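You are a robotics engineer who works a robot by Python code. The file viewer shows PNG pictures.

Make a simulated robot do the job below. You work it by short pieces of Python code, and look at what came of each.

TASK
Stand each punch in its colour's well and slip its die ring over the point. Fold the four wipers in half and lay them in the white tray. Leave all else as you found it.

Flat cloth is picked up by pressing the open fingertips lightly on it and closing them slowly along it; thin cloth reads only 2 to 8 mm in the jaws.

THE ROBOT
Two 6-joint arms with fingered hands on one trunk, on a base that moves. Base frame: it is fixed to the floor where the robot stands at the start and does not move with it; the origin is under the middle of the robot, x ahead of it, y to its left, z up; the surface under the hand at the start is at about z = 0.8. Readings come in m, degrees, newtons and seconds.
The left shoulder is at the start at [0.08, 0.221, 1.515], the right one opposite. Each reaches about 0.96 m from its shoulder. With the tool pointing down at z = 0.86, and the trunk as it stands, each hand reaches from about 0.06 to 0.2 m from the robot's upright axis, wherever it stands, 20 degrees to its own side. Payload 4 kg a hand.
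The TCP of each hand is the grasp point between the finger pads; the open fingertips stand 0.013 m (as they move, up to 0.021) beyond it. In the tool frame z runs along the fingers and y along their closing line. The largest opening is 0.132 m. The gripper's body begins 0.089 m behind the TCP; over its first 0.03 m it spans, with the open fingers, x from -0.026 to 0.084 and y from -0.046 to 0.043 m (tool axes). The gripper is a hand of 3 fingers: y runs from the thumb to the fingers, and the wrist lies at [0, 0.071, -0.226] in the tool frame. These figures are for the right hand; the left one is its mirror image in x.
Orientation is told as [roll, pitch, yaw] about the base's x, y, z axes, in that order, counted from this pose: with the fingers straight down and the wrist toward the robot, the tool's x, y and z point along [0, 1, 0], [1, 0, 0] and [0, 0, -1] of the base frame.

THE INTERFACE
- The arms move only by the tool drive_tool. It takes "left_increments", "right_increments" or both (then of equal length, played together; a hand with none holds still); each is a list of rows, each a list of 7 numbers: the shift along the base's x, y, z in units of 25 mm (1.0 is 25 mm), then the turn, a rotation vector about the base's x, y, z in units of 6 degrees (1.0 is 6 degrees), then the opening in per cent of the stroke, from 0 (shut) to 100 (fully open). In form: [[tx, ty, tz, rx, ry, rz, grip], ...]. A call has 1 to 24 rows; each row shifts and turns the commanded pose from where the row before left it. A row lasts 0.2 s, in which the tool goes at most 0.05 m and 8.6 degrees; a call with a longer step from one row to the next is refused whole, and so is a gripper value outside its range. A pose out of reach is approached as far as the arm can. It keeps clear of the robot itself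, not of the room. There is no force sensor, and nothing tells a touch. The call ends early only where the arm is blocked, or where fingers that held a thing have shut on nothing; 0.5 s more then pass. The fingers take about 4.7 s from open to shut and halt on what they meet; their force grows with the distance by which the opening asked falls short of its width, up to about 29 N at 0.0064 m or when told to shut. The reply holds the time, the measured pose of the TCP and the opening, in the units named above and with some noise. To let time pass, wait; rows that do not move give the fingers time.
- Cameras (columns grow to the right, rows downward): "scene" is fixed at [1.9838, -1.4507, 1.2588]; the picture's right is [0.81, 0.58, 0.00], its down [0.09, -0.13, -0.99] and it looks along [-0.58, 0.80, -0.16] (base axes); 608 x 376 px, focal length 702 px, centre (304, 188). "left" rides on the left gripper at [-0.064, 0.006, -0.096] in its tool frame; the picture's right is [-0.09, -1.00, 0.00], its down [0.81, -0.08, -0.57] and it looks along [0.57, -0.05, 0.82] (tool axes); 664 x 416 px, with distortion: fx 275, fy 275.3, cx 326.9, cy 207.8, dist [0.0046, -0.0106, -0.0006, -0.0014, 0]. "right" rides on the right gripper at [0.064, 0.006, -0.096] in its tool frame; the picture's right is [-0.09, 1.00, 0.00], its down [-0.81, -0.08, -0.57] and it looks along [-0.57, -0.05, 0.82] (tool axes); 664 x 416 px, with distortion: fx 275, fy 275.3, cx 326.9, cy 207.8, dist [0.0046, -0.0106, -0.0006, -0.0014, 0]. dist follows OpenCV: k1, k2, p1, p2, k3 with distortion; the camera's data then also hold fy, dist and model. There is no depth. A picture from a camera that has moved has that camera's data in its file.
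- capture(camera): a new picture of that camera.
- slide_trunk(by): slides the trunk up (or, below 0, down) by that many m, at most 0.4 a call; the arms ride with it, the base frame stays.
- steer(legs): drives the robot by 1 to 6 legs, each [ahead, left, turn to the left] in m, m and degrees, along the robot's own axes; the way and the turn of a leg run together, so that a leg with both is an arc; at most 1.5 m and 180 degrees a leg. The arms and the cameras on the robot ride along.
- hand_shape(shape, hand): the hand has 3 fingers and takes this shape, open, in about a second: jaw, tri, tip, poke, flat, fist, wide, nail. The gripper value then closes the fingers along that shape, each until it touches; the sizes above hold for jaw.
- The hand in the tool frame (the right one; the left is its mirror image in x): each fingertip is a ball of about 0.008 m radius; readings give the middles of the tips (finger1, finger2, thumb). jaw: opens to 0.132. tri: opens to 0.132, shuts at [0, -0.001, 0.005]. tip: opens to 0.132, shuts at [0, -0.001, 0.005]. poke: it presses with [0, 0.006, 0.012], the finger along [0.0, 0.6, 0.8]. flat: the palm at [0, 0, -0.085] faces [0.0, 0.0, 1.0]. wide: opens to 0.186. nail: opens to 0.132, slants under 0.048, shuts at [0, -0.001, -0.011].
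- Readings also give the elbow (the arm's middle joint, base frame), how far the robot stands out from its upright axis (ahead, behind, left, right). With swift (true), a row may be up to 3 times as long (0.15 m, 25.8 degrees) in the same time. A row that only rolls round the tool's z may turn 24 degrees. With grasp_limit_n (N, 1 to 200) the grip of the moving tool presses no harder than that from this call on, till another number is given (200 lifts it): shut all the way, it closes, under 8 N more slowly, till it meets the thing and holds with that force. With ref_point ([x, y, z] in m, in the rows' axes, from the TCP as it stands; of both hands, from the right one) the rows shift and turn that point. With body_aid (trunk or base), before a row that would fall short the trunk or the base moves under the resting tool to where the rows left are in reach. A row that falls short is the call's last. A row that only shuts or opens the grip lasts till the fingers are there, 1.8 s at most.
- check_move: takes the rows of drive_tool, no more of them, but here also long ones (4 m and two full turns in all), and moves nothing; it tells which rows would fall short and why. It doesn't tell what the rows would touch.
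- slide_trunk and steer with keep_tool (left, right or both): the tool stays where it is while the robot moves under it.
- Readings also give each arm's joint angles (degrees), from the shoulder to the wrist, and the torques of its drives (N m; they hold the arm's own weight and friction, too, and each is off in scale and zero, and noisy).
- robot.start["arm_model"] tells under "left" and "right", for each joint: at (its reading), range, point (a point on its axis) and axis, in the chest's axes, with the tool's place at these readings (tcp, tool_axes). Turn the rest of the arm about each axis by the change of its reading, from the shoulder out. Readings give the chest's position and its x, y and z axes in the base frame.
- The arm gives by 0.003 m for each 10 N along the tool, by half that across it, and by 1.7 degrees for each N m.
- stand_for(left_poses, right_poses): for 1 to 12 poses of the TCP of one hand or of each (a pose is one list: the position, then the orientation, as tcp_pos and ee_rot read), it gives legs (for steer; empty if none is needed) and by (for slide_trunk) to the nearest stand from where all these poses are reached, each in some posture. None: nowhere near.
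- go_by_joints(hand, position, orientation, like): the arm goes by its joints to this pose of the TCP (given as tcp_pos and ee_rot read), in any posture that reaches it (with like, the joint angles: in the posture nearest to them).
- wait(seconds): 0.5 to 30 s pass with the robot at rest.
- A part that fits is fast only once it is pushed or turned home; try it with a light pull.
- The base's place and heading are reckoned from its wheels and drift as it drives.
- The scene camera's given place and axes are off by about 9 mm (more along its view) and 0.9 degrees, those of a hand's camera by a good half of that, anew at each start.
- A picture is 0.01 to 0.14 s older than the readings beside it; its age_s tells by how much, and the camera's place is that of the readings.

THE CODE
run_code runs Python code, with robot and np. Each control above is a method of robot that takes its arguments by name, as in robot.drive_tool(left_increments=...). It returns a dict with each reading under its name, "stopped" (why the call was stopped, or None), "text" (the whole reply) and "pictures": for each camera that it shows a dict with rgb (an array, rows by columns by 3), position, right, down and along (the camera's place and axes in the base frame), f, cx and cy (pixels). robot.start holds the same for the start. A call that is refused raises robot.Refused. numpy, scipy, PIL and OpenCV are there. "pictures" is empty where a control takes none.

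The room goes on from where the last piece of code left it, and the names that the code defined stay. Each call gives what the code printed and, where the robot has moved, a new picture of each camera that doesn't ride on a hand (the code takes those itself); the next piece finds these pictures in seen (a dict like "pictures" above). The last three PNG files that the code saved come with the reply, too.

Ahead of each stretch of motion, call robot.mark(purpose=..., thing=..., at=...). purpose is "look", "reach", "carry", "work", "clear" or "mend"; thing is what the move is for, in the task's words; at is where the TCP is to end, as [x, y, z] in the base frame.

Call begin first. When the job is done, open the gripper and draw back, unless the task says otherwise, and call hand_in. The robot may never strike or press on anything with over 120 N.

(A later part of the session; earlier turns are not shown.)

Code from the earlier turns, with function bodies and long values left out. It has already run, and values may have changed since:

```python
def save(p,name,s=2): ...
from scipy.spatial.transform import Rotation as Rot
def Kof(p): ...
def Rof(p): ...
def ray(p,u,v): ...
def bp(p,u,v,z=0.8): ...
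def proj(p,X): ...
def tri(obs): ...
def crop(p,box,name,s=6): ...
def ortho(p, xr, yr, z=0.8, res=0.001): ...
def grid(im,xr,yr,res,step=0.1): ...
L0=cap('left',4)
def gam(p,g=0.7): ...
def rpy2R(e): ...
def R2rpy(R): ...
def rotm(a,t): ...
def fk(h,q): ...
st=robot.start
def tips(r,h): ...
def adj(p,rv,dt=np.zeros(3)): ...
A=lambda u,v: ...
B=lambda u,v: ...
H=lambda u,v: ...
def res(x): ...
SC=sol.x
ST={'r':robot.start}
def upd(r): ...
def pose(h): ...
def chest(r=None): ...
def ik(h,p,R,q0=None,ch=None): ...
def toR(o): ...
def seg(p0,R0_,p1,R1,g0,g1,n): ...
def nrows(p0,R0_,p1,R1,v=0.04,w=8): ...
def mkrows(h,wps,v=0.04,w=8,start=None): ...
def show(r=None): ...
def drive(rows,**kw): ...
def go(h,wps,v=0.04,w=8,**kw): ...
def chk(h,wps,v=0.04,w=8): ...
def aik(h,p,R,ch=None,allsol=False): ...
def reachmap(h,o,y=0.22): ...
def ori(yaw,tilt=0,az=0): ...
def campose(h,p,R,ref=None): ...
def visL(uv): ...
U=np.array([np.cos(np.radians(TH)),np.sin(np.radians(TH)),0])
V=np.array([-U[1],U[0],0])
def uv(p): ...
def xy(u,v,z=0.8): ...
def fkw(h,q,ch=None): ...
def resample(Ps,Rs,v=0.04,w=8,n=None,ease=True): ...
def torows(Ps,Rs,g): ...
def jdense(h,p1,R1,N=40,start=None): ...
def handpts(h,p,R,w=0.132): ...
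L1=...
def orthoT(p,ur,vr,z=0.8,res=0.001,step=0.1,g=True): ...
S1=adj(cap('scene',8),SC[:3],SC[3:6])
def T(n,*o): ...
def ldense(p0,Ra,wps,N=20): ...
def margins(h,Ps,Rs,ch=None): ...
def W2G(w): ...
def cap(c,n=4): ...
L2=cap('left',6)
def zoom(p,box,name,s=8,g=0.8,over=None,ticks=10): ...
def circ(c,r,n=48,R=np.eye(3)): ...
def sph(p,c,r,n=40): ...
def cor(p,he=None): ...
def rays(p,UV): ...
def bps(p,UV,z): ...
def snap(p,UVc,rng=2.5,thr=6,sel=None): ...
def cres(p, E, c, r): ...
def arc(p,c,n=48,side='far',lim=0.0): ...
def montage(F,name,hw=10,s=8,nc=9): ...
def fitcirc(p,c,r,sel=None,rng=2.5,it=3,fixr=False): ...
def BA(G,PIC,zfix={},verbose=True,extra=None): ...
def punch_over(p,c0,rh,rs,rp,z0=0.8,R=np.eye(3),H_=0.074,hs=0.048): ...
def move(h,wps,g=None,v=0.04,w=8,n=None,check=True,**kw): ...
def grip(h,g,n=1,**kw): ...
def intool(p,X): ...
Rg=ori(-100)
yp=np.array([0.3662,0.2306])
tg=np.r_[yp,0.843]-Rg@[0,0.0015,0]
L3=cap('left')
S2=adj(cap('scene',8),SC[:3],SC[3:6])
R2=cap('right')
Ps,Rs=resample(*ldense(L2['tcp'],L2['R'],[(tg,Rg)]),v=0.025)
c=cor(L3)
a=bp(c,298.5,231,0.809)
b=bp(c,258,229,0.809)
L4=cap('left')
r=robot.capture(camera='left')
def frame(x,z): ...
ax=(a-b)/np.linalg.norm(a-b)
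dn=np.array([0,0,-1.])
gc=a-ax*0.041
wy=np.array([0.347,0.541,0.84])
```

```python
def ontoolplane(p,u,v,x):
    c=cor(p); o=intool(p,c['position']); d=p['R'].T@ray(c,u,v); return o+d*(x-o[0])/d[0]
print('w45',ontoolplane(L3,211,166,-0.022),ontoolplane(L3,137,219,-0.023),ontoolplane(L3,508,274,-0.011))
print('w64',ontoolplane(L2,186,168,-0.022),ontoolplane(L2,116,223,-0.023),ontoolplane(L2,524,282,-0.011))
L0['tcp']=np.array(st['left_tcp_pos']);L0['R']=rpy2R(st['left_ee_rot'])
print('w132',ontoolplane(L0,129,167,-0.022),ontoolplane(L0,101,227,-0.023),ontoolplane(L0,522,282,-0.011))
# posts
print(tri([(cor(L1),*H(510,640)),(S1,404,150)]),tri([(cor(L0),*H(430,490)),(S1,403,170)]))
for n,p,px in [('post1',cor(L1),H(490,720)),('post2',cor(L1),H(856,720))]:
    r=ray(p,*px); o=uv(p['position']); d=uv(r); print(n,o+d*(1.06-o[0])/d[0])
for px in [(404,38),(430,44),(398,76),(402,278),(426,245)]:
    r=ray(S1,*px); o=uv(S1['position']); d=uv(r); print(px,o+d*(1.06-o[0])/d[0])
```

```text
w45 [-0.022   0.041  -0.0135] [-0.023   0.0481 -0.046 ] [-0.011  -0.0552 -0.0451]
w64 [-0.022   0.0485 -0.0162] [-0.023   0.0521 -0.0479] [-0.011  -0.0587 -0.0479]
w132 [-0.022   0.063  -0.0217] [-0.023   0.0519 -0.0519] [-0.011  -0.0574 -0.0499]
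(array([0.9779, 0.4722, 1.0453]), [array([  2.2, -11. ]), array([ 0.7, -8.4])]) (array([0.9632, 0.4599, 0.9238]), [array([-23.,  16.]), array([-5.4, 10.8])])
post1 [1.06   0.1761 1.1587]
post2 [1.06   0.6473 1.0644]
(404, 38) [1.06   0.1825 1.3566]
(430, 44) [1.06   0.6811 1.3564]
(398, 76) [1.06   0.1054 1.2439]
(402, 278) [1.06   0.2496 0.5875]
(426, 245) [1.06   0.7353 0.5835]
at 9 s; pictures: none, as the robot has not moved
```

```python
def robot_spheres(h,p,R,q,w,ch=None):
    sx=1 if h=='right' else -1; a=w/2+0.008
    dj=np.interp(w,[0,0.045,0.064,0.132],[0.024,0.042,0.049,0.064]); dz=np.interp(w,[0,0.045,0.064,0.132],[-0.009,-0.0135,-0.016,-0.022])
    kn=np.interp(w,[0,0.045,0.064,0.132],[0.040,0.050,0.054,0.055])
    L=[];nm=[]
    for x,sg in [(0.012,1),(-0.012,1),(0,-1)]:
        L+=[[x,sg*a,0.005,0.0085],[x,sg*dj,dz,0.011],[x,sg*(dj+kn)/2,(dz-0.046)/2,0.011],[x,sg*(kn+(0.004 if sg<0 else 0)),-0.046,0.014],[x,sg*0.042,-0.07,0.014]]; nm+=['tip','fing','fing','knuck','knuck']
    L+=[[0,0.018,-0.115,0.032],[0,-0.018,-0.115,0.032],[0,0.025,-0.16,0.042],[0,0.05,-0.195,0.045],[0.064,0.012,-0.108,0.022],[0.064,-0.005,-0.108,0.022]]; nm+=['palm','palm','neck','neck','cam','cam']
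    L=np.array(L); C=np.array(p)+(L[:,:3]*[sx,1,1])@R.T; r=list(L[:,3]); C=list(C)
    if q is not None:
        _,_,J=fkw(h,q,ch); sh,el,wr=J[1],J[3],J[5]
        C.append(wr); r.append(0.062); nm.append('wrist')
        for t in np.linspace(0,0.85,8): C.append(el+(wr-el)*t); r.append(0.062-0.018*t/0.85); nm.append('fore')
        for t in np.linspace(0.2,0.85,5): C.append(sh+(el-sh)*t); r.append(0.062); nm.append('upper')
    return np.array(C),np.array(r),nm
RT=np.array([U,V,[0,0,1]]); DRIFT=np.zeros(3)
def sbox(P_,c,hs,Rb=np.eye(3)):
    d=np.abs((P_-c)@Rb)-hs; return np.linalg.norm(np.maximum(d,0),axis=1)+np.minimum(d.max(1),0)
def scyl(P_,c,r,z0,z1):
    d=np.c_[np.linalg.norm(P_[:,:2]-c[:2],axis=1)-r,np.abs(P_[:,2]-(z0+z1)/2)-(z1-z0)/2]; return np.linalg.norm(np.maximum(d,0),axis=1)+np.minimum(d.max(1),0)
bt=np.array([0.411,0.9116,0]); bn=np.array([0.9116,-0.411,0]); bBR_=np.array([0.579,0.188,0.8]); bs=bn*0.143+[0,0,0.263]; bl=np.linalg.norm(bs); bs/=bl
ta=np.array([0.9873,-0.159,0]); tb=np.array([0.159,0.9873,0]); tc=np.array([0.660,-0.101,0.824])
OBJ={'p_purple':[0.909,-0.215,0.018,0.875],'p_red':[0.893,-0.110,0.011,0.875],'p_green':[0.929,0.013,0.014,0.875],'p_blue':[0.968,0.462,0.016,0.875],
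'r_green':[1.004,-0.184,0.017,0.818],'r_purple':[0.984,0.196,0.021,0.818],'r_yellow':[0.978,0.305,0.015,0.818],'r_red':[0.603,-0.338,0.014,0.818],'r_blue':[0.427,-0.196,0.019,0.818]}
def envd(Pw,skip=()):
    P_=(Pw-DRIFT)@RT.T; D={}
    D['table']=sbox(P_,np.array([0.707,-0.2,0.78]),np.array([0.34,1.4,0.02]))
    D['board']=sbox(P_,bBR_+bt*0.207+bs*bl/2,np.array([0.208,bl/2,0.004]),np.array([bt,bs,np.cross(bt,bs)]).T)
    for k,t in enumerate([0.08,0.335]): D['gusset%d'%k]=sbox(P_,bBR_+bt*t+bn*0.085+[0,0,0.1],np.array([0.003,0.07,0.1]),np.array([bt,bn,[0,0,1]]).T)
    Rb=np.array([ta,tb,[0,0,1]]).T
    D['tray']=np.min([sbox(P_,tc+ta*s*0.159,np.array([0.003,0.161,0.024]),Rb) for s in(1,-1)]+[sbox(P_,tc+tb*s*0.159,np.array([0.161,0.003,0.024]),Rb) for s in(1,-1)],0)
    D['posts']=np.min([sbox(P_,np.array([1.06,v,1.0]),np.array([0.015,0.025,0.4])) for v in(0.165,0.65)]+[sbox(P_,np.array([1.05,0.41,1.3]),np.array([0.015,0.32,0.07]))],0)
    D['rack']=sbox(P_,np.array([0.49,0.343,0.81]),np.array([0.04,0.178,0.01]))
    for k,o in OBJ.items(): D[k]=scyl(P_,np.array(o[:2]),o[2],0.8,o[3])
    return {k:v for k,v in D.items() if k not in skip}
def clear(h,p,R,w,ch=None,skip=(),q=None):
    m=99
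    if q is None: m,q=aik(h,p,R,ch)
    C,r,nm=robot_spheres(h,p,R,q,w,ch); D=envd(C,skip)
    k=min(D,key=lambda k:(D[k]-r).min()); i=np.argmin(D[k]-r)
    return round(float((D[k]-r)[i]),3),k,nm[i],round(float(m),1)
def report(h,Ps,Rs,w,ch=None,skip=(),every=1):
    for p,R in list(zip(Ps,Rs))[::every]: print(uv(p).round(3),R2rpy(R).round(0),clear(h,p,R,w,ch,skip))
def qdense(h,qs,N=20,end=None):
    p0,Ra=pose(h); Ps=[];Rs=[]; qs=[np.array(ST['r'][h+'_joint angles'])]+[np.array(q,float) for q in qs]
    from scipy.interpolate import PchipInterpolator
    s=np.r_[0,np.cumsum([np.abs(qs[i+1]-qs[i]).max()+1e-6 for i in range(len(qs)-1)])]; s/=s[-1]
    f=PchipInterpolator(s,np.array(qs)) if len(qs)>2 else (lambda t:qs[0]+(qs[1]-qs[0])*t)
    a,Aa,_=fkw(h,qs[0]); r0=Rot.from_matrix(Ra@Aa.T).as_rotvec()
    b,Bb,_=fkw(h,qs[-1]); p1,R1=end or (b,Bb); r1=Rot.from_matrix(R1@Bb.T).as_rotvec()
    for t in np.linspace(0,1,N*(len(qs)-1)+1):
        p,R,_=fkw(h,f(t)); Ps.append(p+(1-t)*(p0-a)+t*(np.array(p1)-b)); Rs.append(Rot.from_rotvec((1-t)*r0+t*r1).as_matrix()@R)
    return Ps,Rs
tt=np.radians(25); Rpick=frame(-ax,np.cos(tt)*dn-np.sin(tt)*ax)
pre=gc-Rpick[:,2]*0.075
qA=[q for m,q in aik('left',pre,Rpick,allsol=True) if m>0 and q[6]>0][0]; print(qA)
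q1=aik('left',[0.36,0.23,0.92],ori(-90,8,0))[1]; q2=aik('left',[0.38,0.22,0.94],ori(0,35,0))[1]; q3=aik('left',[0.38,0.21,0.92],ori(90,18,-30))[1]; print(q1,q2,q3)
Ps,Rs=resample(*qdense('left',[q1,q2,q3,qA],end=(pre,Rpick)),w=8.3); print(len(Ps)); report('left',Ps,Rs,0.05,every=2)
print(clear('left',gc,Rpick,0.045,skip=['table']))
```

```text
[ 17.5666 -13.5568   0.     101.0279  40.4618 -61.9509 151.9121]
[-13.4432 -18.8268   0.     114.2956 -41.115  -96.8076 -78.1852] [   0.0139  -23.0974    0.      121.0044    0.036  -103.0832   -0.0107] [ 21.072  -18.2305   0.     110.5488  51.244  -96.7774  67.3469]
38
[0.419 0.115 0.843] [   0.   -0. -100.] (0.023, 'rack', 'tip', 28.7)
[0.417 0.116 0.902] [  6.   1. -93.] (0.074, 'rack', 'tip', 20.8)
[0.415 0.115 0.927] [ 13.  -4. -80.] (0.097, 'rack', 'tip', 16.0)
[0.418 0.108 0.931] [ 17. -12. -66.] (0.1, 'rack', 'tip', 14.2)
[0.421 0.102 0.934] [ 17. -21. -53.] (0.102, 'rack', 'tip', 13.1)
[0.425 0.099 0.937] [ 14. -28. -37.] (0.105, 'rack', 'tip', 12.3)
[0.428 0.099 0.938] [  8. -33. -19.] (0.108, 'table', 'tip', 11.8)
[0.429 0.1   0.939] [ -0. -35.   1.] (0.107, 'table', 'tip', 11.6)
[0.429 0.1   0.936] [-10. -32.  20.] (0.106, 'table', 'tip', 11.9)
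[0.429 0.096 0.932] [-18. -26.  38.] (0.105, 'table', 'tip', 12.5)
[0.429 0.092 0.93 ] [-24. -17.  52.] (0.104, 'tray', 'tip', 13.5)
[0.431 0.088 0.929] [-25.  -7.  65.] (0.1, 'tray', 'tip', 14.8)
[0.431 0.087 0.927] [-23.   3.  78.] (0.097, 'tray', 'tip', 16.4)
[0.423 0.091 0.917] [-14.  10.  91.] (0.09, 'rack', 'tip', 18.6)
[0.414 0.095 0.907] [ -3.  11. 105.] (0.08, 'rack', 'tip', 22.2)
[0.411 0.095 0.9  ] [  7.  10. 121.] (0.076, 'rack', 'tip', 27.4)
[0.414 0.091 0.895] [ 15.   8. 136.] (0.074, 'table', 'tip', 33.9)
[0.424 0.084 0.89 ] [ 21.   4. 152.] (0.071, 'table', 'tip', 40.6)
[0.443 0.077 0.886] [ 24.   1. 168.] (0.052, 'tray', 'tip', 26.0)
(0.014, 'tray', 'knuck', 27.7)
at 9 s; pictures: none, as the robot has not moved
```

```python
robot.mark(purpose='mend',thing='yellow punch',at=pre.tolist())
drive({'left':torows(Ps,Rs,38)}); show()
L5=cap('left'); c=cor(L5)
def punch_over(p,b,ax_,rh,rs,rp,H_=0.074,hs=0.048):
    b=np.array(b,float); a=np.array(ax_,float); a/=np.linalg.norm(a); R=frame([0.3,0.51,0.1],a)
    return [(proj(p,circ(b,rh,R=R)),(255,0,0)),(proj(p,circ(b+a*hs,rs,R=R)),(0,255,0)),(proj(p,circ(b+a*H_,rp,R=R)),(0,255,255))]
tip_=a.copy(); axl=np.r_[ax[:2],-0.045]; axl/=np.linalg.norm(axl)
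save(gam(L5,0.8),'left.png'); zoom(L5,(240,70,420,250),'a.png',6,over=punch_over(c,tip_-axl*0.074,axl,0.012,0.01,0.0055))
```

```text
t 19.0 stopped None base [-0.0001, 0.0005, -0.2] chest z 1.5145
  left [0.4076, 0.2023, 0.885] [25.1, 0.0, 171.6] w 0.0506 q [17.7, -14.4, 0.0, 102.0, 40.5, -62.4, 152.0]
  right [0.4761, -0.1618, 1.0318] [-19.8, -0.2, 99.9] w 0.1318 q [-20.5, -5.7, 0.0, 120.1, -43.5, -99.9, -85.7]
at 19 s; pictures: scene, left.png, a.png
```

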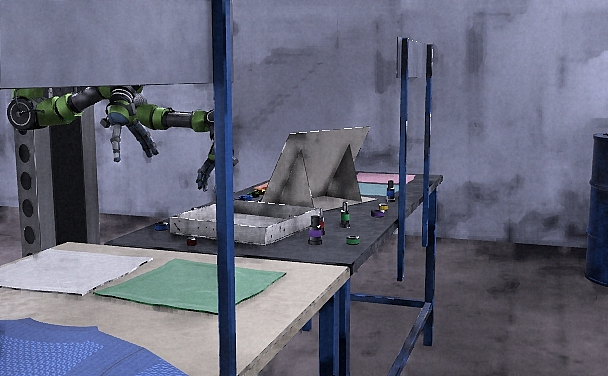

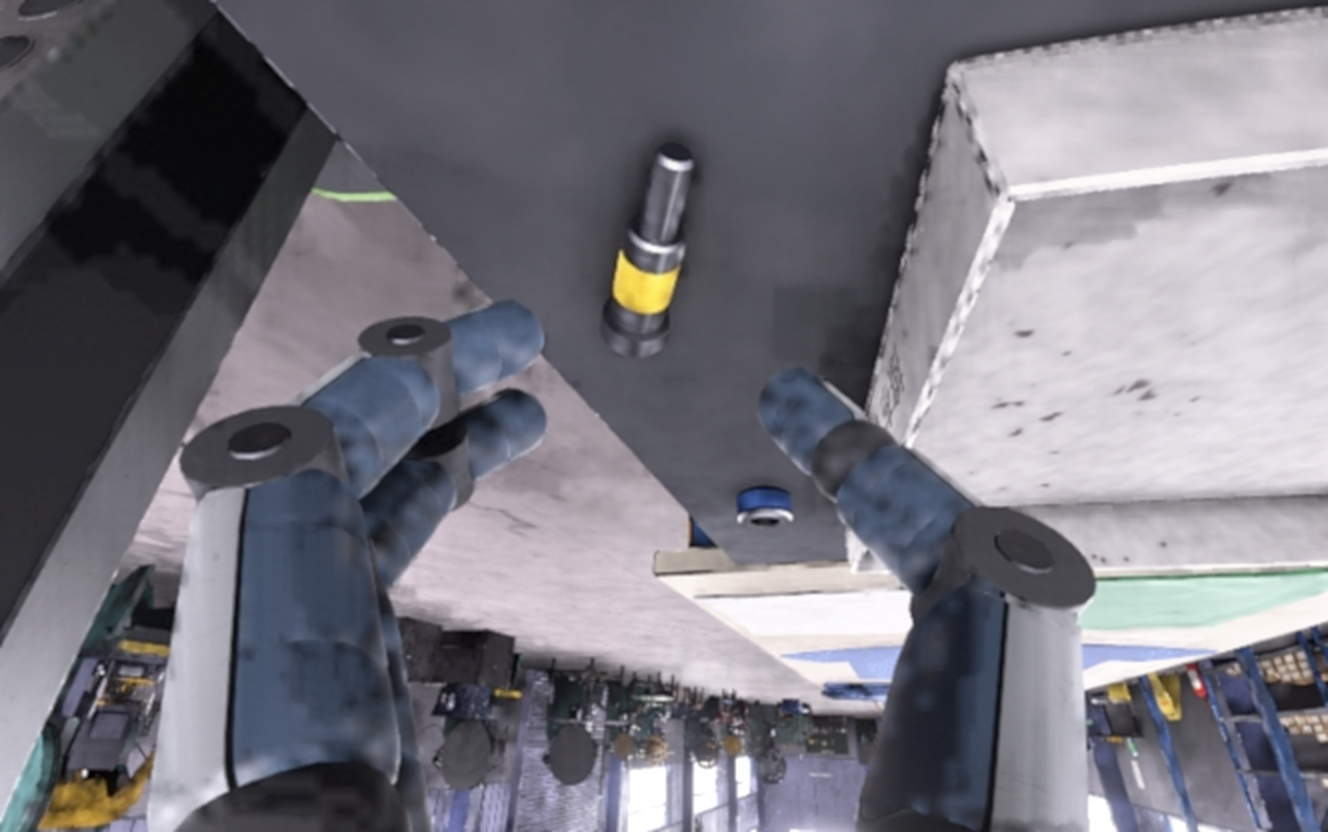

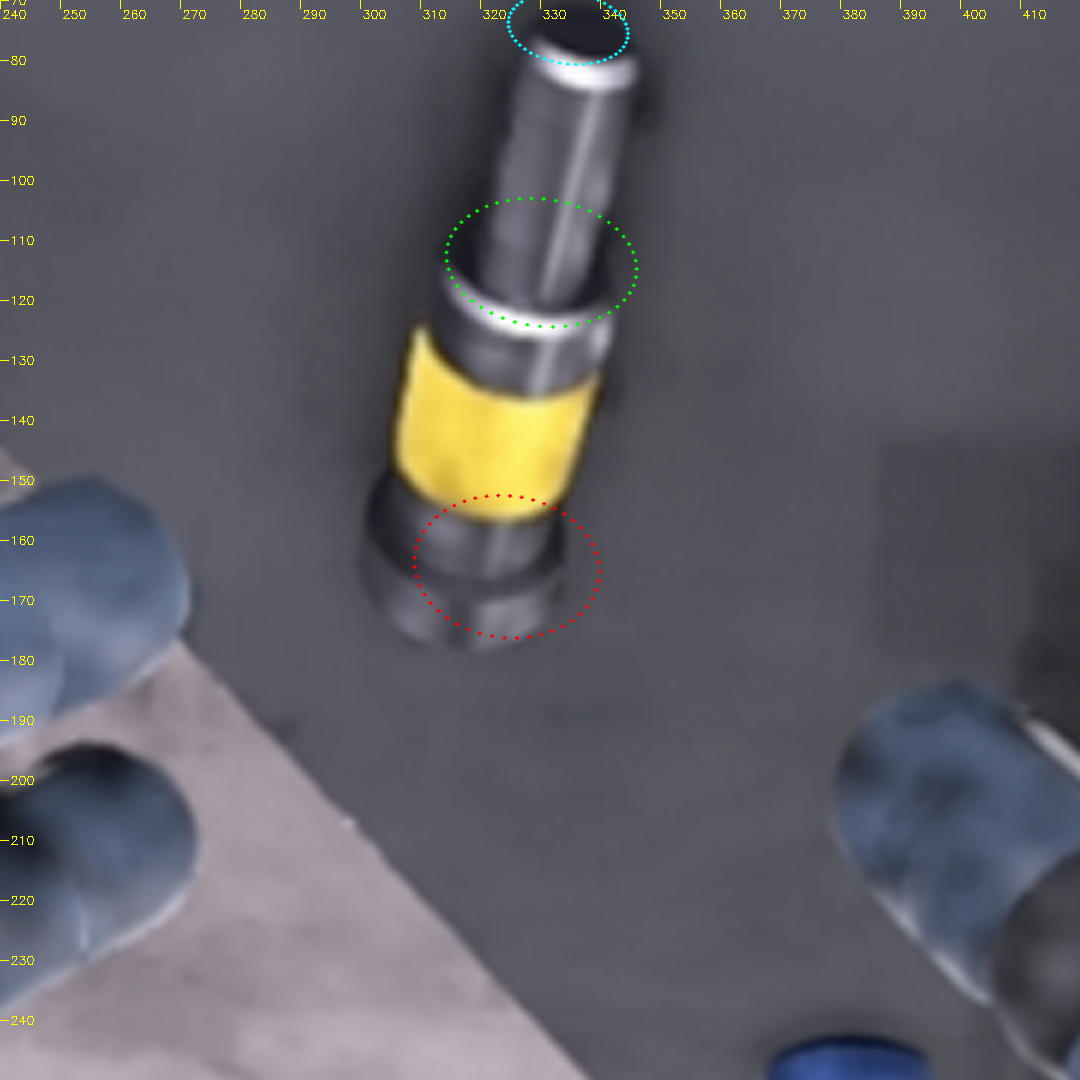

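```python
t_=bp(c,336.5,76,0.8088); h_=bp(c,316.3,165.8,0.812); print(t_,h_,np.linalg.norm(t_-h_),'L3 tip',a)
axl=(t_-h_)/np.linalg.norm(t_-h_); hb=(t_+h_)/2-axl*0.037
zoom(L5,(280,60,380,190),'a.png',7,over=punch_over(c,hb,axl,0.012,0.01,0.0055))
ax=axl*[1,1,0]; ax/=np.linalg.norm(ax)
tt=np.radians(19); Rpick=frame(-ax,np.cos(tt)*dn-np.sin(tt)*ax)
g_=hb+axl*0.033; g_[2]=0.8087+0.012*np.sin(tt)
gc=g_-Rpick@[0,-0.0007,0.0047]; print(gc,R2rpy(Rpick),[(round(m,1),q.round(0)) for m,q in aik('left',gc,Rpick,allsol=True) if m>0],clear('left',gc,Rpick,0.05,skip=['table']))
robot.mark(purpose='mend',thing='yellow punch',at=gc.tolist())
move('left',[(gc-Rpick[:,2]*0.035,Rpick),(gc,Rpick)],v=0.014); show()
L6=cap('left'); zoom(L6,(220,90,440,310),'b.png',5,over=punch_over(cor(L6),hb,axl,0.012,0.01,0.0055))
```

```text
[0.4106 0.211  0.8088] [0.3921 0.1364 0.812 ] 0.07691938224154393 L3 tip [0.4096 0.2121 0.809 ]
[0.4001 0.1715 0.8171] [ 19.       0.     166.1086] [(np.float64(25.5), array([  8., -14.,   0.,  91.,  39., -49., 146.])), (np.float64(22.6), array([   8.,  -14.,    0.,   91., -141.,   49.,  -34.]))] (0.018, 'tray', 'knuck', 25.5)
t 20.8 stopped None base [-0.0001, 0.0005, -0.2] chest z 1.5145
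  left [0.4003, 0.1726, 0.8184] [18.9, -0.3, 166.0] w 0.0508 q [8.3, -14.1, 0.0, 92.0, 37.9, -50.1, 147.1]
  right [0.4761, -0.1618, 1.0319] [-19.9, -0.2, 99.9] w 0.1318 q [-20.5, -5.7, 0.0, 120.1, -43.5, -99.9, -85.7]
at 21 s; pictures: scene, a.png, b.png
```

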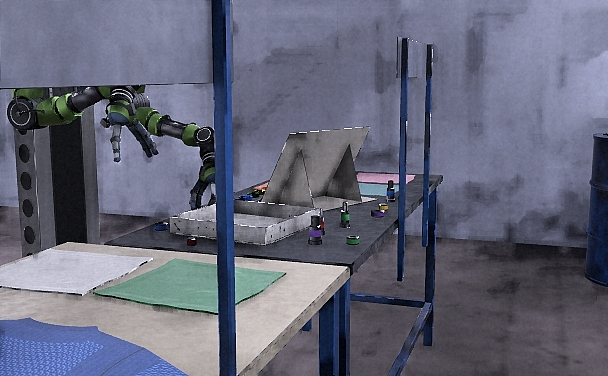

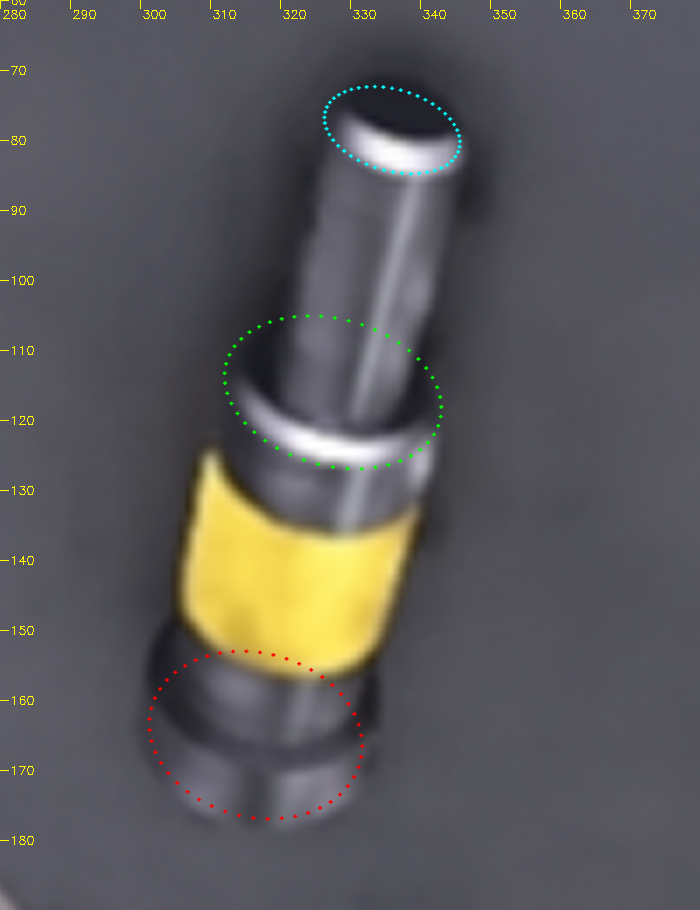

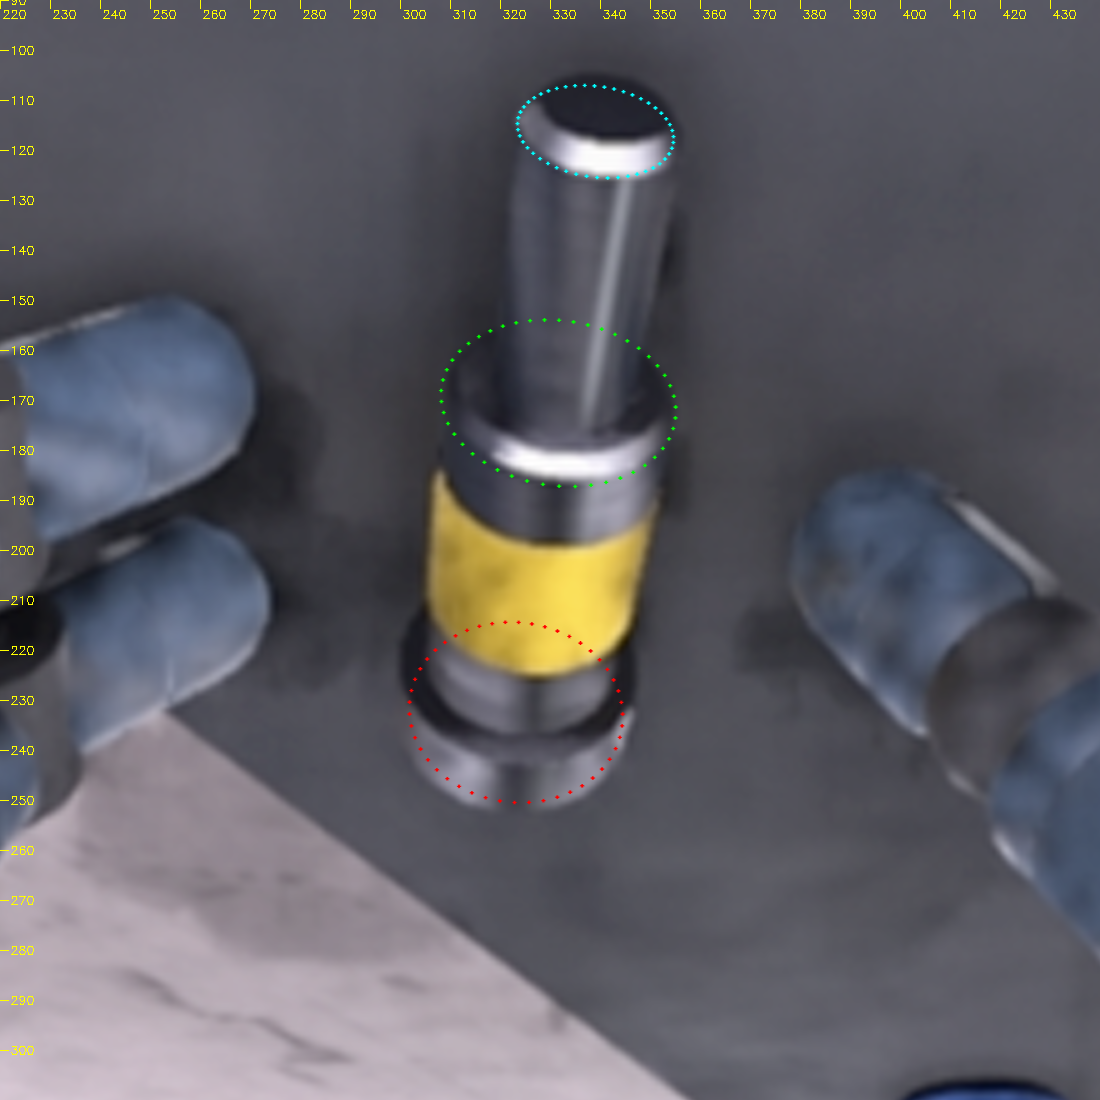

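```python
drive({'left':[[0,0,-0.04,0,0,0,25],[0,0,0,0,0,0,0]]},grasp_limit_n=15); show(); print(ST['r']['left_fingertips'])
L7=cap('left'); zoom(L7,(220,90,440,310),'b.png',5,over=punch_over(cor(L7),hb,axl,0.012,0.01,0.0055))
```

```text
t 23.3 stopped None base [-0.0001, 0.0005, -0.2] chest z 1.5145
  left [0.4006, 0.1718, 0.8173] [18.9, -0.2, 166.0] w 0.0207 q [8.2, -14.0, 0.0, 91.7, 38.1, -49.9, 147.0]
  right [0.4762, -0.1619, 1.0318] [-19.8, -0.2, 99.9] w 0.1318 q [-20.4, -5.6, 0.0, 120.1, -43.4, -99.9, -85.7]
[[-0.0123, 0.0201, 0.0029], [0.0126, 0.0146, 0.0049], [-0.0001, -0.0136, 0.0016]]
at 23 s; pictures: scene, b.png
```

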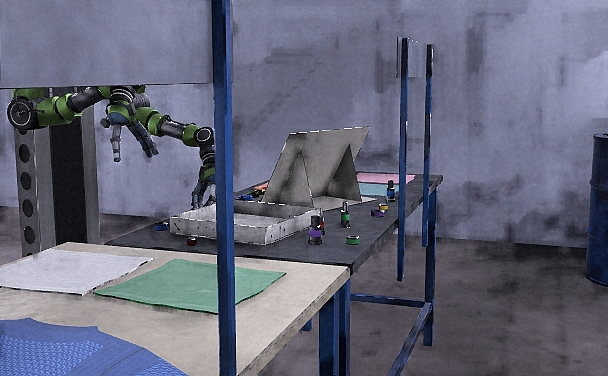

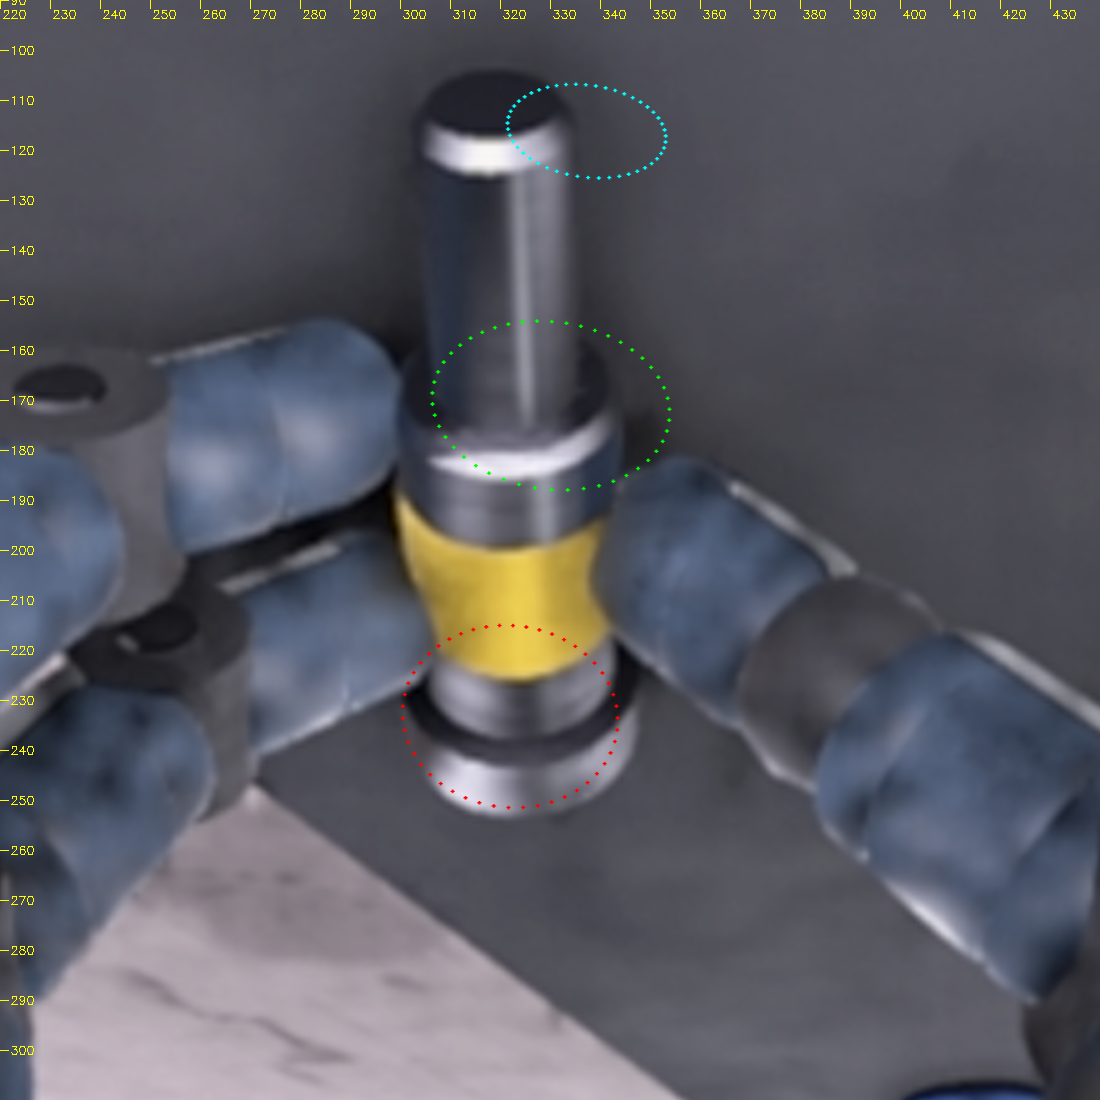

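```python
p0,Ra=pose('left')
robot.mark(purpose='mend',thing='yellow punch',at=(p0+[0,0.01,0.06]).tolist())
move('left',[(p0+[-0.003,0.01,0.06],Ra)],v=0.02); show(); print(ST['r']['left_fingertips'])
L8=cap('left'); zoom(L8,(270,90,370,270),'b.png',7)
```

```text
STOPPED time: 24.7
left_tcp_pos: [0.397, 0.1817, 0.8756]
left_ee_rot: [18.9, -0.1, 166.1]
left_gripper_width: 0.0023
left_shape: jaw
left_fingertips: [[-0.0122, 0.0189, 0.0059], [0.0121, 0.0051, 0.0041], [-0.0005, -0.0097, 0.0041]]
left_joint angles: [10.3, -16.5, 0.0, 103.7, 34.9, -58.8, 151.9]
left_joint torques: [0.31, 4.11, -0.46, 8.79, 0.31, 0.17, 0.17]
left_elbow: [0.011, 0.2081, 1.144]
right_tcp_pos: [0.4761, -0.1618, 1.0319]
right_ee_rot: [-19.8, -0.2, 99.9]
right_gripper_width: 0.1318
right_shape: jaw
right_fingertips: [[0.0119, 0.0741, 0.0056], [-0.0116, 0.0744, 0.0053], [0.0001, -0.075, 0.0
t 24.7 stopped stopped in row 5 (left hand): the held thing left the tool; the commanded pose is now the measured one base [-0.0001, 0.0005, -0.2] chest z 1.5145
  left [0.397, 0.1817, 0.8756] [18.9, -0.1, 166.1] w 0.0023 q [10.3, -16.5, 0.0, 103.7, 34.9, -58.8, 151.9]
  right [0.4761, -0.1618, 1.0319] [-19.8, -0.2, 99.9] w 0.1318 q [-20.5, -5.7, 0.0, 120.1, -43.5, -99.9, -85.7]
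[[-0.0122, 0.0189, 0.0059], [0.0121, 0.0051, 0.0041], [-0.0005, -0.0097, 0.0041]]
at 25 s; pictures: scene, b.png
```

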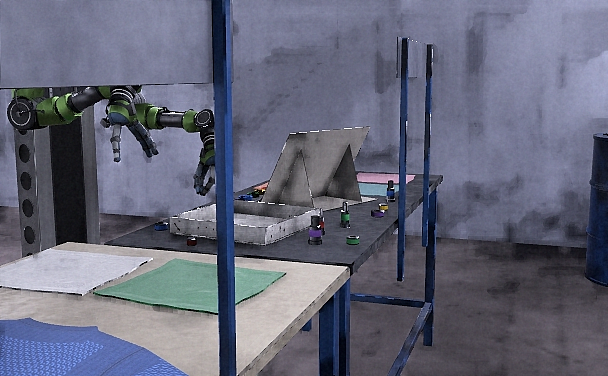

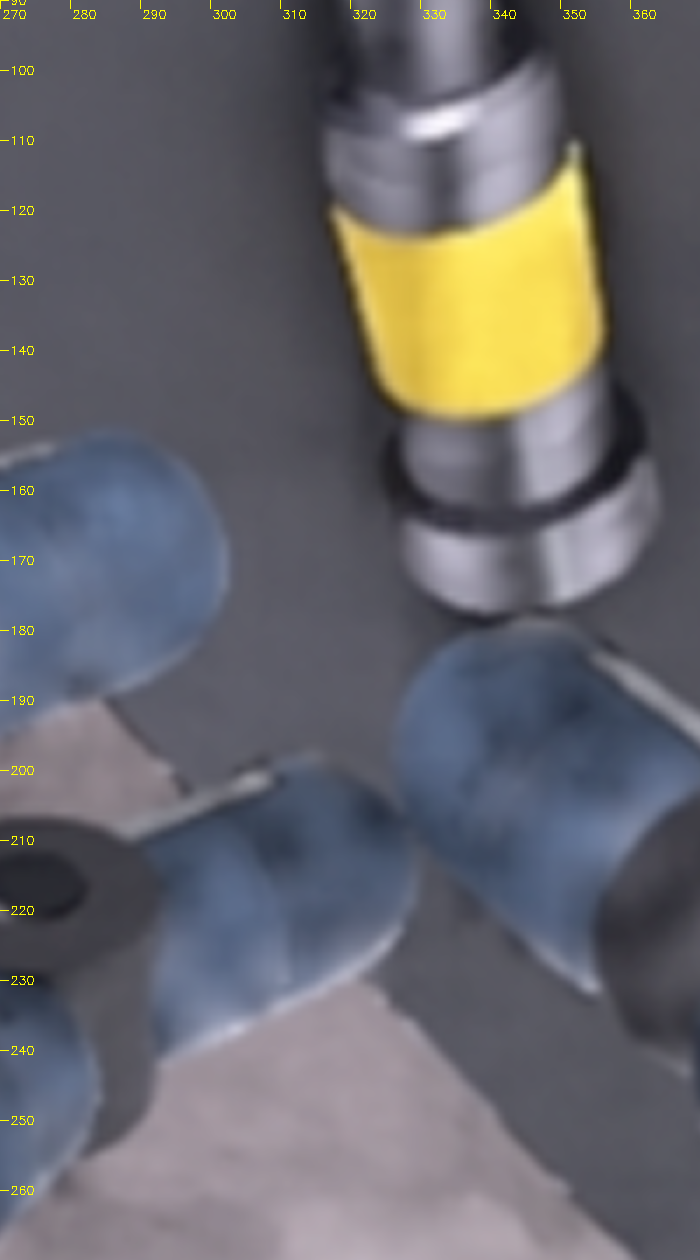

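```python
print(tri([(cor(L5),336.5,76.3),(cor(L6),339.5,111.5)]))
print(tri([(cor(L5),*H(1008,197)),(cor(L2),*H(660,495)),(cor(L3),*H(667,701))]))
c=cor(L8); zoom(L8,(270,20,400,200),'b.png',6)
```

```text
(array([0.4106, 0.2116, 0.8095]), [array([ 0.1, -0.4]), array([-0. ,  0.6])])
(array([0.4796, 0.2286, 0.8503]), [array([-0.4, -1.9]), array([-0.5, -0. ]), array([0.1, 1.1])])
at 25 s; pictures: b.png
```

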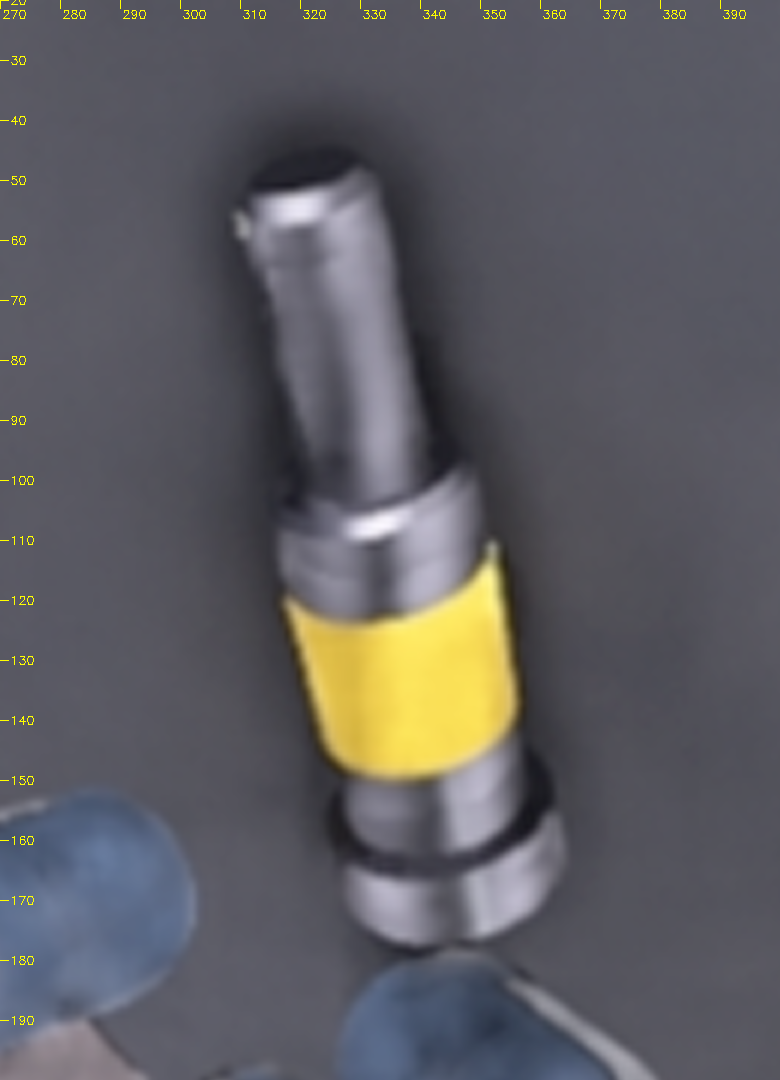

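```python
L8=cap('left'); c=cor(L8)
t_=bp(c,320.5,48,0.8093); h_=bp(c,346,164,0.8135); print(t_,h_,np.linalg.norm(t_-h_))
axl=(t_-h_)/np.linalg.norm(t_-h_); hb=t_-axl*0.076
zoom(L8,(270,20,400,200),'b.png',6,over=punch_over(c,hb,axl,0.0125,0.01,0.0055,H_=0.075))
ax=axl*[1,1,0]; ax/=np.linalg.norm(ax); print(np.degrees(np.arctan2(ax[1],ax[0])))
for t in [0,4,6,8,10]:
    tt=np.radians(t); Rp=frame(-ax,np.cos(tt)*dn-np.sin(tt)*ax)
    for dz in [0,0.06]:
        print(t,dz,[(round(m,1),q.round(0)) for m,q in aik('left',hb+axl*0.033+[0,0,0.005+dz],Rp,allsol=True) if m>-15 and q[5]<0])
```

```text
[0.3974 0.2172 0.8093] [0.402  0.1426 0.8135] 0.07494851710555862
93.566615932386
0 0 [(np.float64(14.6), array([ -11.,  -17.,    0.,   96.,  -15.,  -40., -157.]))]
0 0.06 [(np.float64(11.4), array([ -11.,  -19.,    0.,  107.,  -12.,  -50., -161.]))]
4 0 [(np.float64(8.6), array([  -8.,  -17.,    0.,   96.,   -7.,  -39., -163.]))]
4 0.06 [(np.float64(7.0), array([  -8.,  -19.,    0.,  108.,   -6.,  -48., -165.]))]
6 0 [(np.float64(5.3), array([  -6.,  -17.,    0.,   96.,   -3.,  -38., -167.]))]
6 0.06 [(np.float64(4.7), array([  -6.,  -19.,    0.,  108.,   -2.,  -48., -167.]))]
8 0 [(np.float64(1.8), array([  -4.,  -17.,    0.,   96.,    2.,  -37., -170.]))]
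8 0.06 [(np.float64(2.2), array([  -4.,  -19.,    0.,  108.,    1.,  -47., -170.]))]
10 0 [(np.float64(-1.7), array([  -2.,  -18.,    0.,   96.,    6.,  -37., -174.]))]
10 0.06 [(np.float64(-0.3), array([  -2.,  -20.,    0.,  107.,    5.,  -47., -172.]))]
at 25 s; pictures: b.png
```

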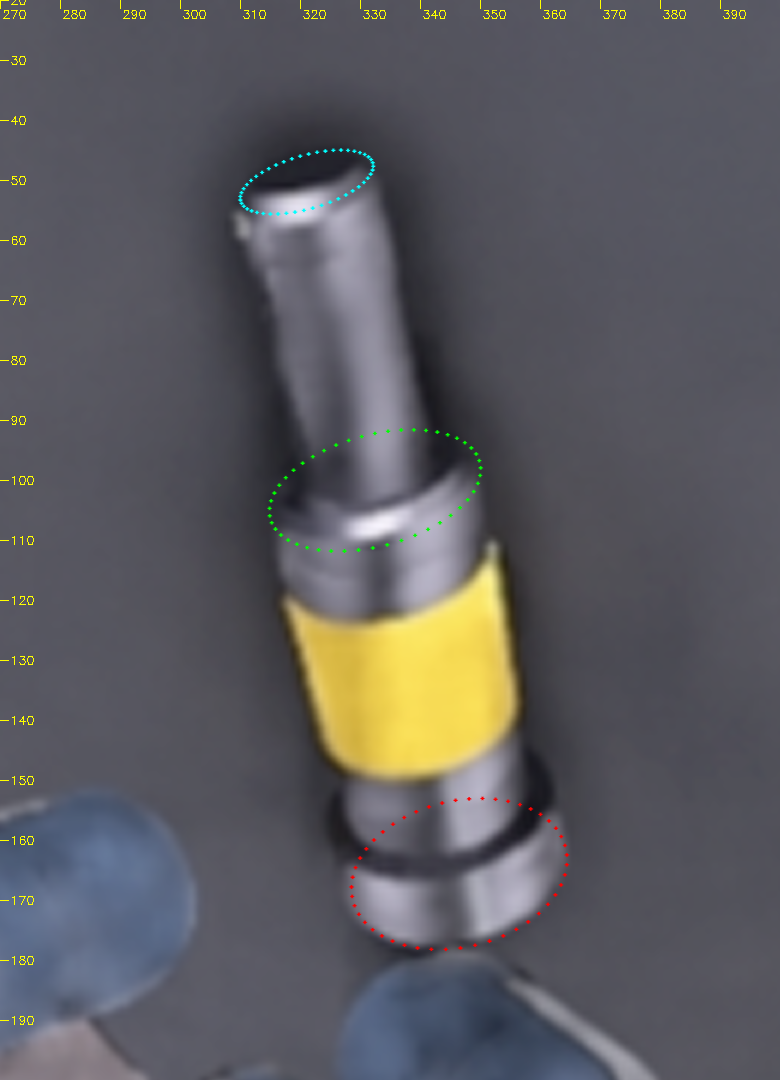

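```python
axh=np.array([np.cos(np.radians(80.5)),np.sin(np.radians(80.5)),0]); tt=np.radians(8)
Rpick=frame(-axh,np.cos(tt)*dn-np.sin(tt)*axh)
g_=hb+axl*0.032; g_[2]=0.8095+0.012*np.sin(tt)
gc=g_-Rpick@[0,-0.0007,0.0047]; print(gc,R2rpy(Rpick))
for dz in [0,0.03,0.06]: print([(round(m,1),q.round(0)) for m,q in aik('left',gc+[0,0,dz],Rpick,allsol=True) if m>0 and q[5]<0])
robot.mark(purpose='mend',thing='yellow punch',at=gc.tolist())
a1=resample(*ldense(*pose('left'),[(gc+[0,0,0.04],Rpick)]),n=7,ease=False); a2=resample(*ldense(gc+[0,0,0.04],Rpick,[(gc,Rpick)]),v=0.012)
drive({'left':torows(*a1,36)+torows(*a2,36)}); show(); print(ST['r']['left_fingertips'])
L9=cap('left'); zoom(L9,(220,90,440,310),'b.png',5,over=punch_over(cor(L9),hb,axl,0.0125,0.01,0.0055,H_=0.075))
```

```text
[0.3995 0.1742 0.8158] [  8.    0.  170.5]
[(np.float64(7.8), array([ -1., -16.,   0.,  95.,  18., -40., 164.]))]
[(np.float64(5.6), array([ -1., -18.,   0., 101.,  17., -45., 166.]))]
[(np.float64(3.7), array([ -1., -18.,   0., 107.,  15., -50., 168.]))]
t 27.7 stopped None base [-0.0001, 0.0005, -0.2] chest z 1.5145
  left [0.3994, 0.1741, 0.8168] [8.0, -0.1, 170.7] w 0.0462 q [-1.0, -17.1, 0.0, 95.8, 17.7, -40.9, 165.1]
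  right [0.4761, -0.162, 1.0317] [-19.8, -0.2, 99.9] w 0.1318 q [-20.4, -5.6, 0.0, 120.1, -43.4, -99.9, -85.7]
[[-0.0124, 0.0322, 0.0069], [0.0116, 0.0309, 0.0049], [-0.0002, -0.0338, 0.0041]]
at 28 s; pictures: scene, b.png
```

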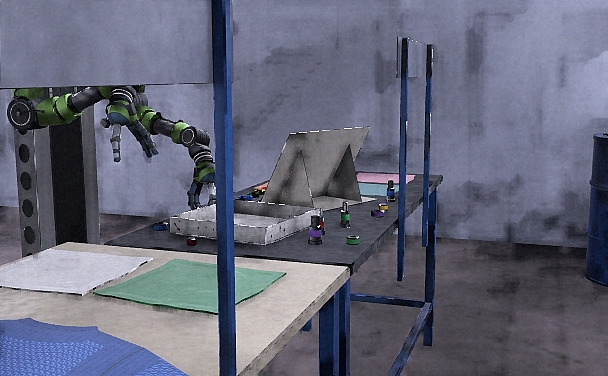

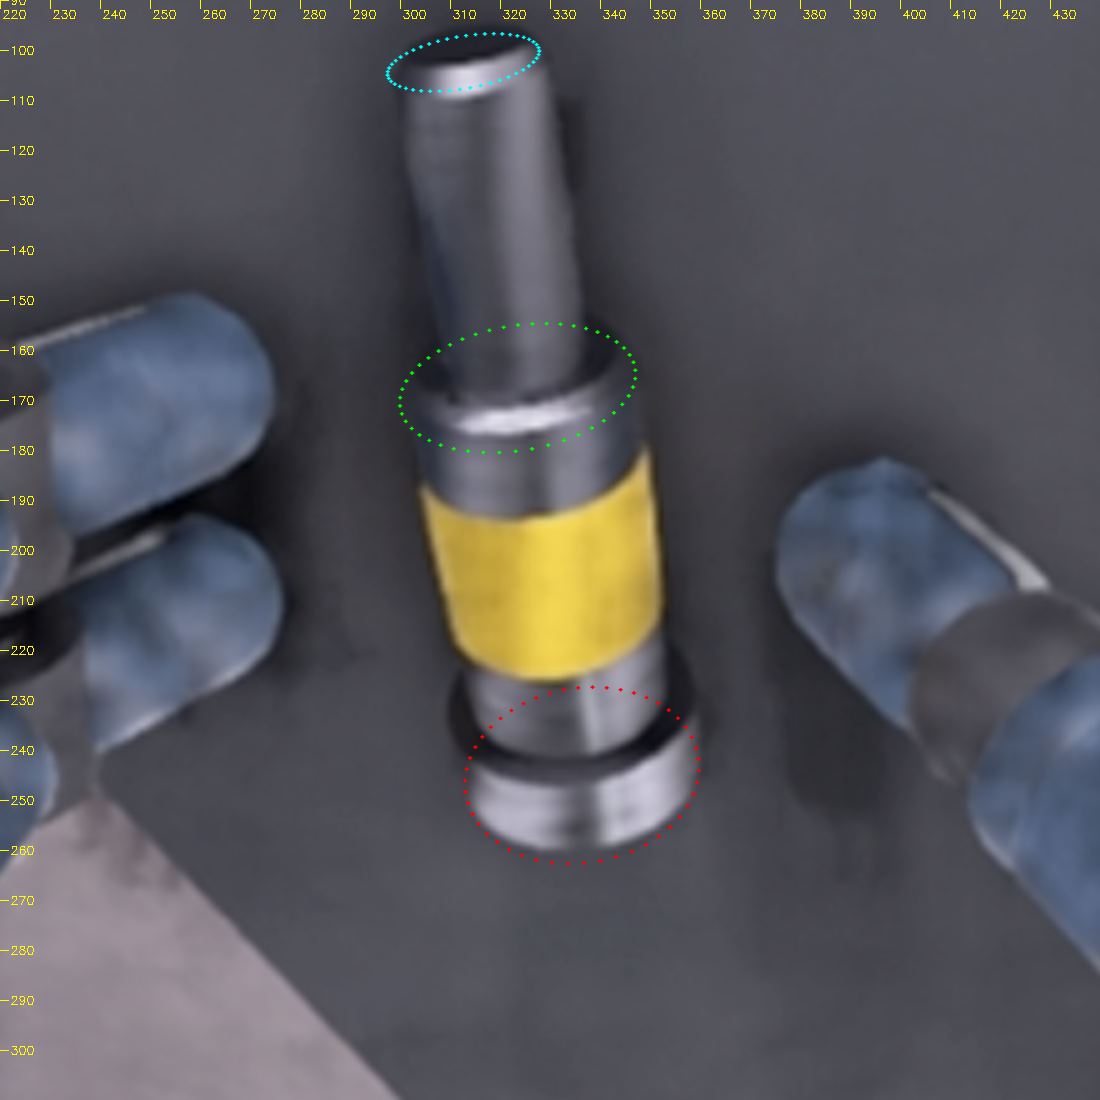

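```python
print(tri([(cor(L8),320.5,48),(cor(L9),313.5,99)]))
drive({'left':[[0,0,-0.085,0,0,0,30],[0,0,0,0,0,0,0]]},grasp_limit_n=20); show(); print(ST['r']['left_fingertips'])
L10=cap('left'); zoom(L10,(220,80,440,310),'b.png',5)
```

```text
(array([0.3986, 0.221 , 0.8181]), [array([0.3, 0.2]), array([-0.4, -0.4])])
t 29.1 stopped None base [-0.0001, 0.0005, -0.2] chest z 1.5145
  left [0.3999, 0.1739, 0.8151] [8.0, 0.0, 170.7] w 0.0251 q [-1.0, -17.0, 0.0, 95.4, 17.9, -40.5, 164.9]
  right [0.4761, -0.162, 1.0318] [-19.8, -0.2, 99.9] w 0.1318 q [-20.4, -5.6, 0.0, 120.1, -43.4, -99.9, -85.7]
[[-0.0113, 0.0183, 0.0035], [0.0114, 0.016, 0.0026], [-0.0002, -0.0139, 0.0006]]
at 29 s; pictures: scene, b.png
```

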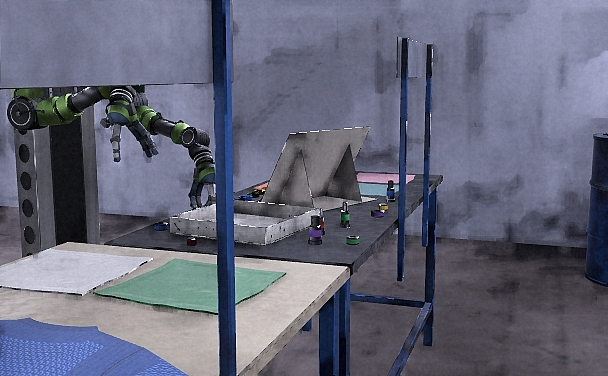

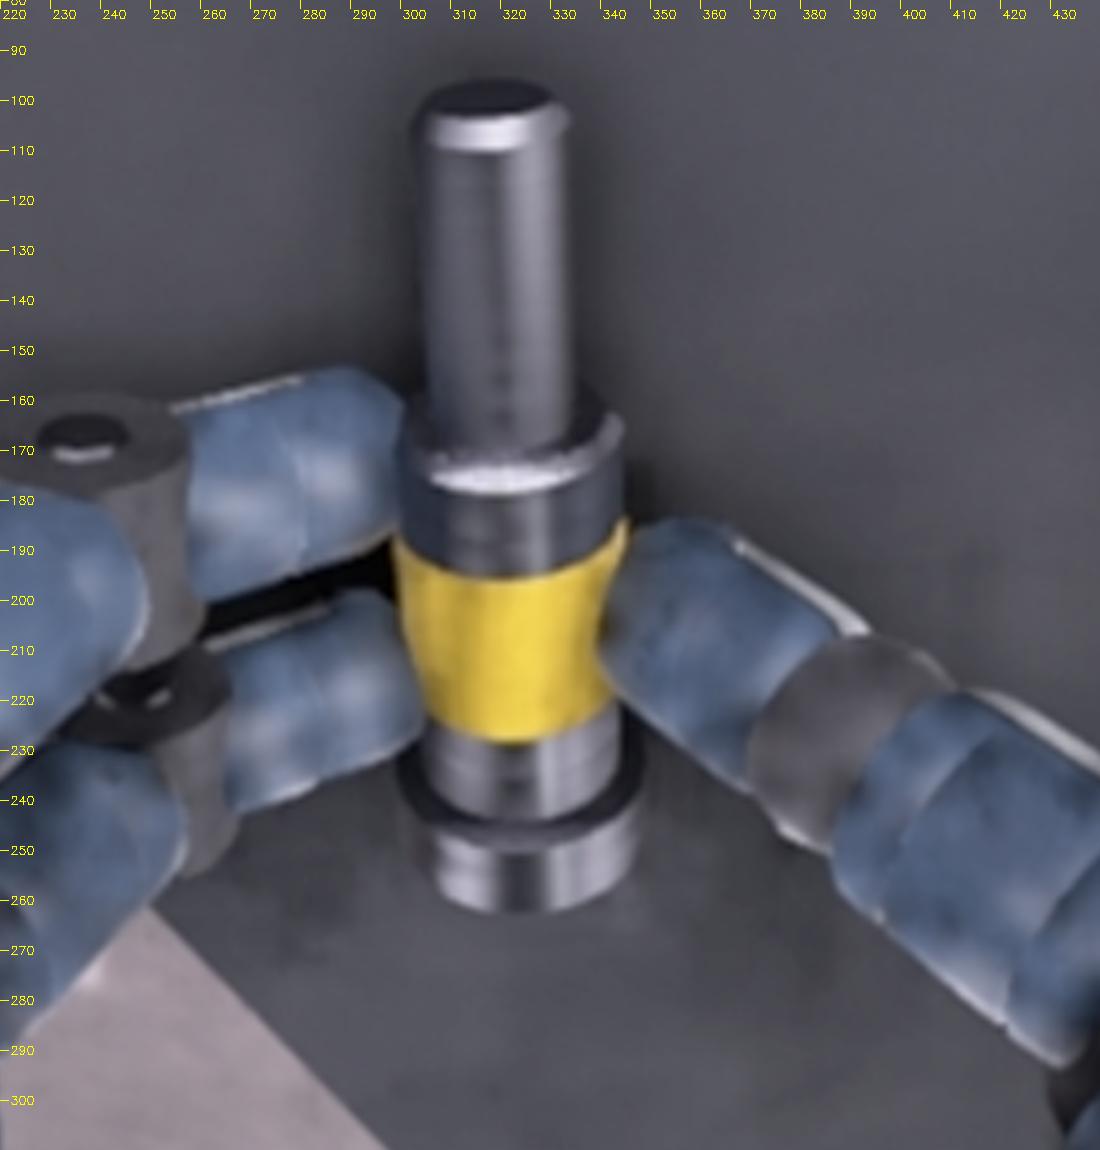

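```python
p0,Ra=pose('left')
robot.mark(purpose='mend',thing='yellow punch',at=(p0+[0,0,0.03]).tolist())
drive({'left':[[0,0,z,0,0,0,0] for z in (0.1,0.2,0.3,0.3,0.3)]}); show(); print(ST['r']['left_fingertips'])
L11=cap('left'); zoom(L11,(220,80,440,310),'b.png',5)
```

```text
t 30.6 stopped None base [-0.0001, 0.0005, -0.2] chest z 1.5145
  left [0.3993, 0.1736, 0.8441] [8.0, -0.1, 170.7] w 0.0225 q [-1.1, -18.3, 0.0, 101.4, 16.2, -45.0, 167.2]
  right [0.4762, -0.1619, 1.0318] [-19.8, -0.2, 99.9] w 0.1318 q [-20.5, -5.7, 0.0, 120.1, -43.5, -99.9, -85.7]
[[-0.0113, 0.0183, 0.0035], [0.0118, 0.0156, 0.004], [-0.0002, -0.0139, 0.0006]]
at 31 s; pictures: scene, b.png
```

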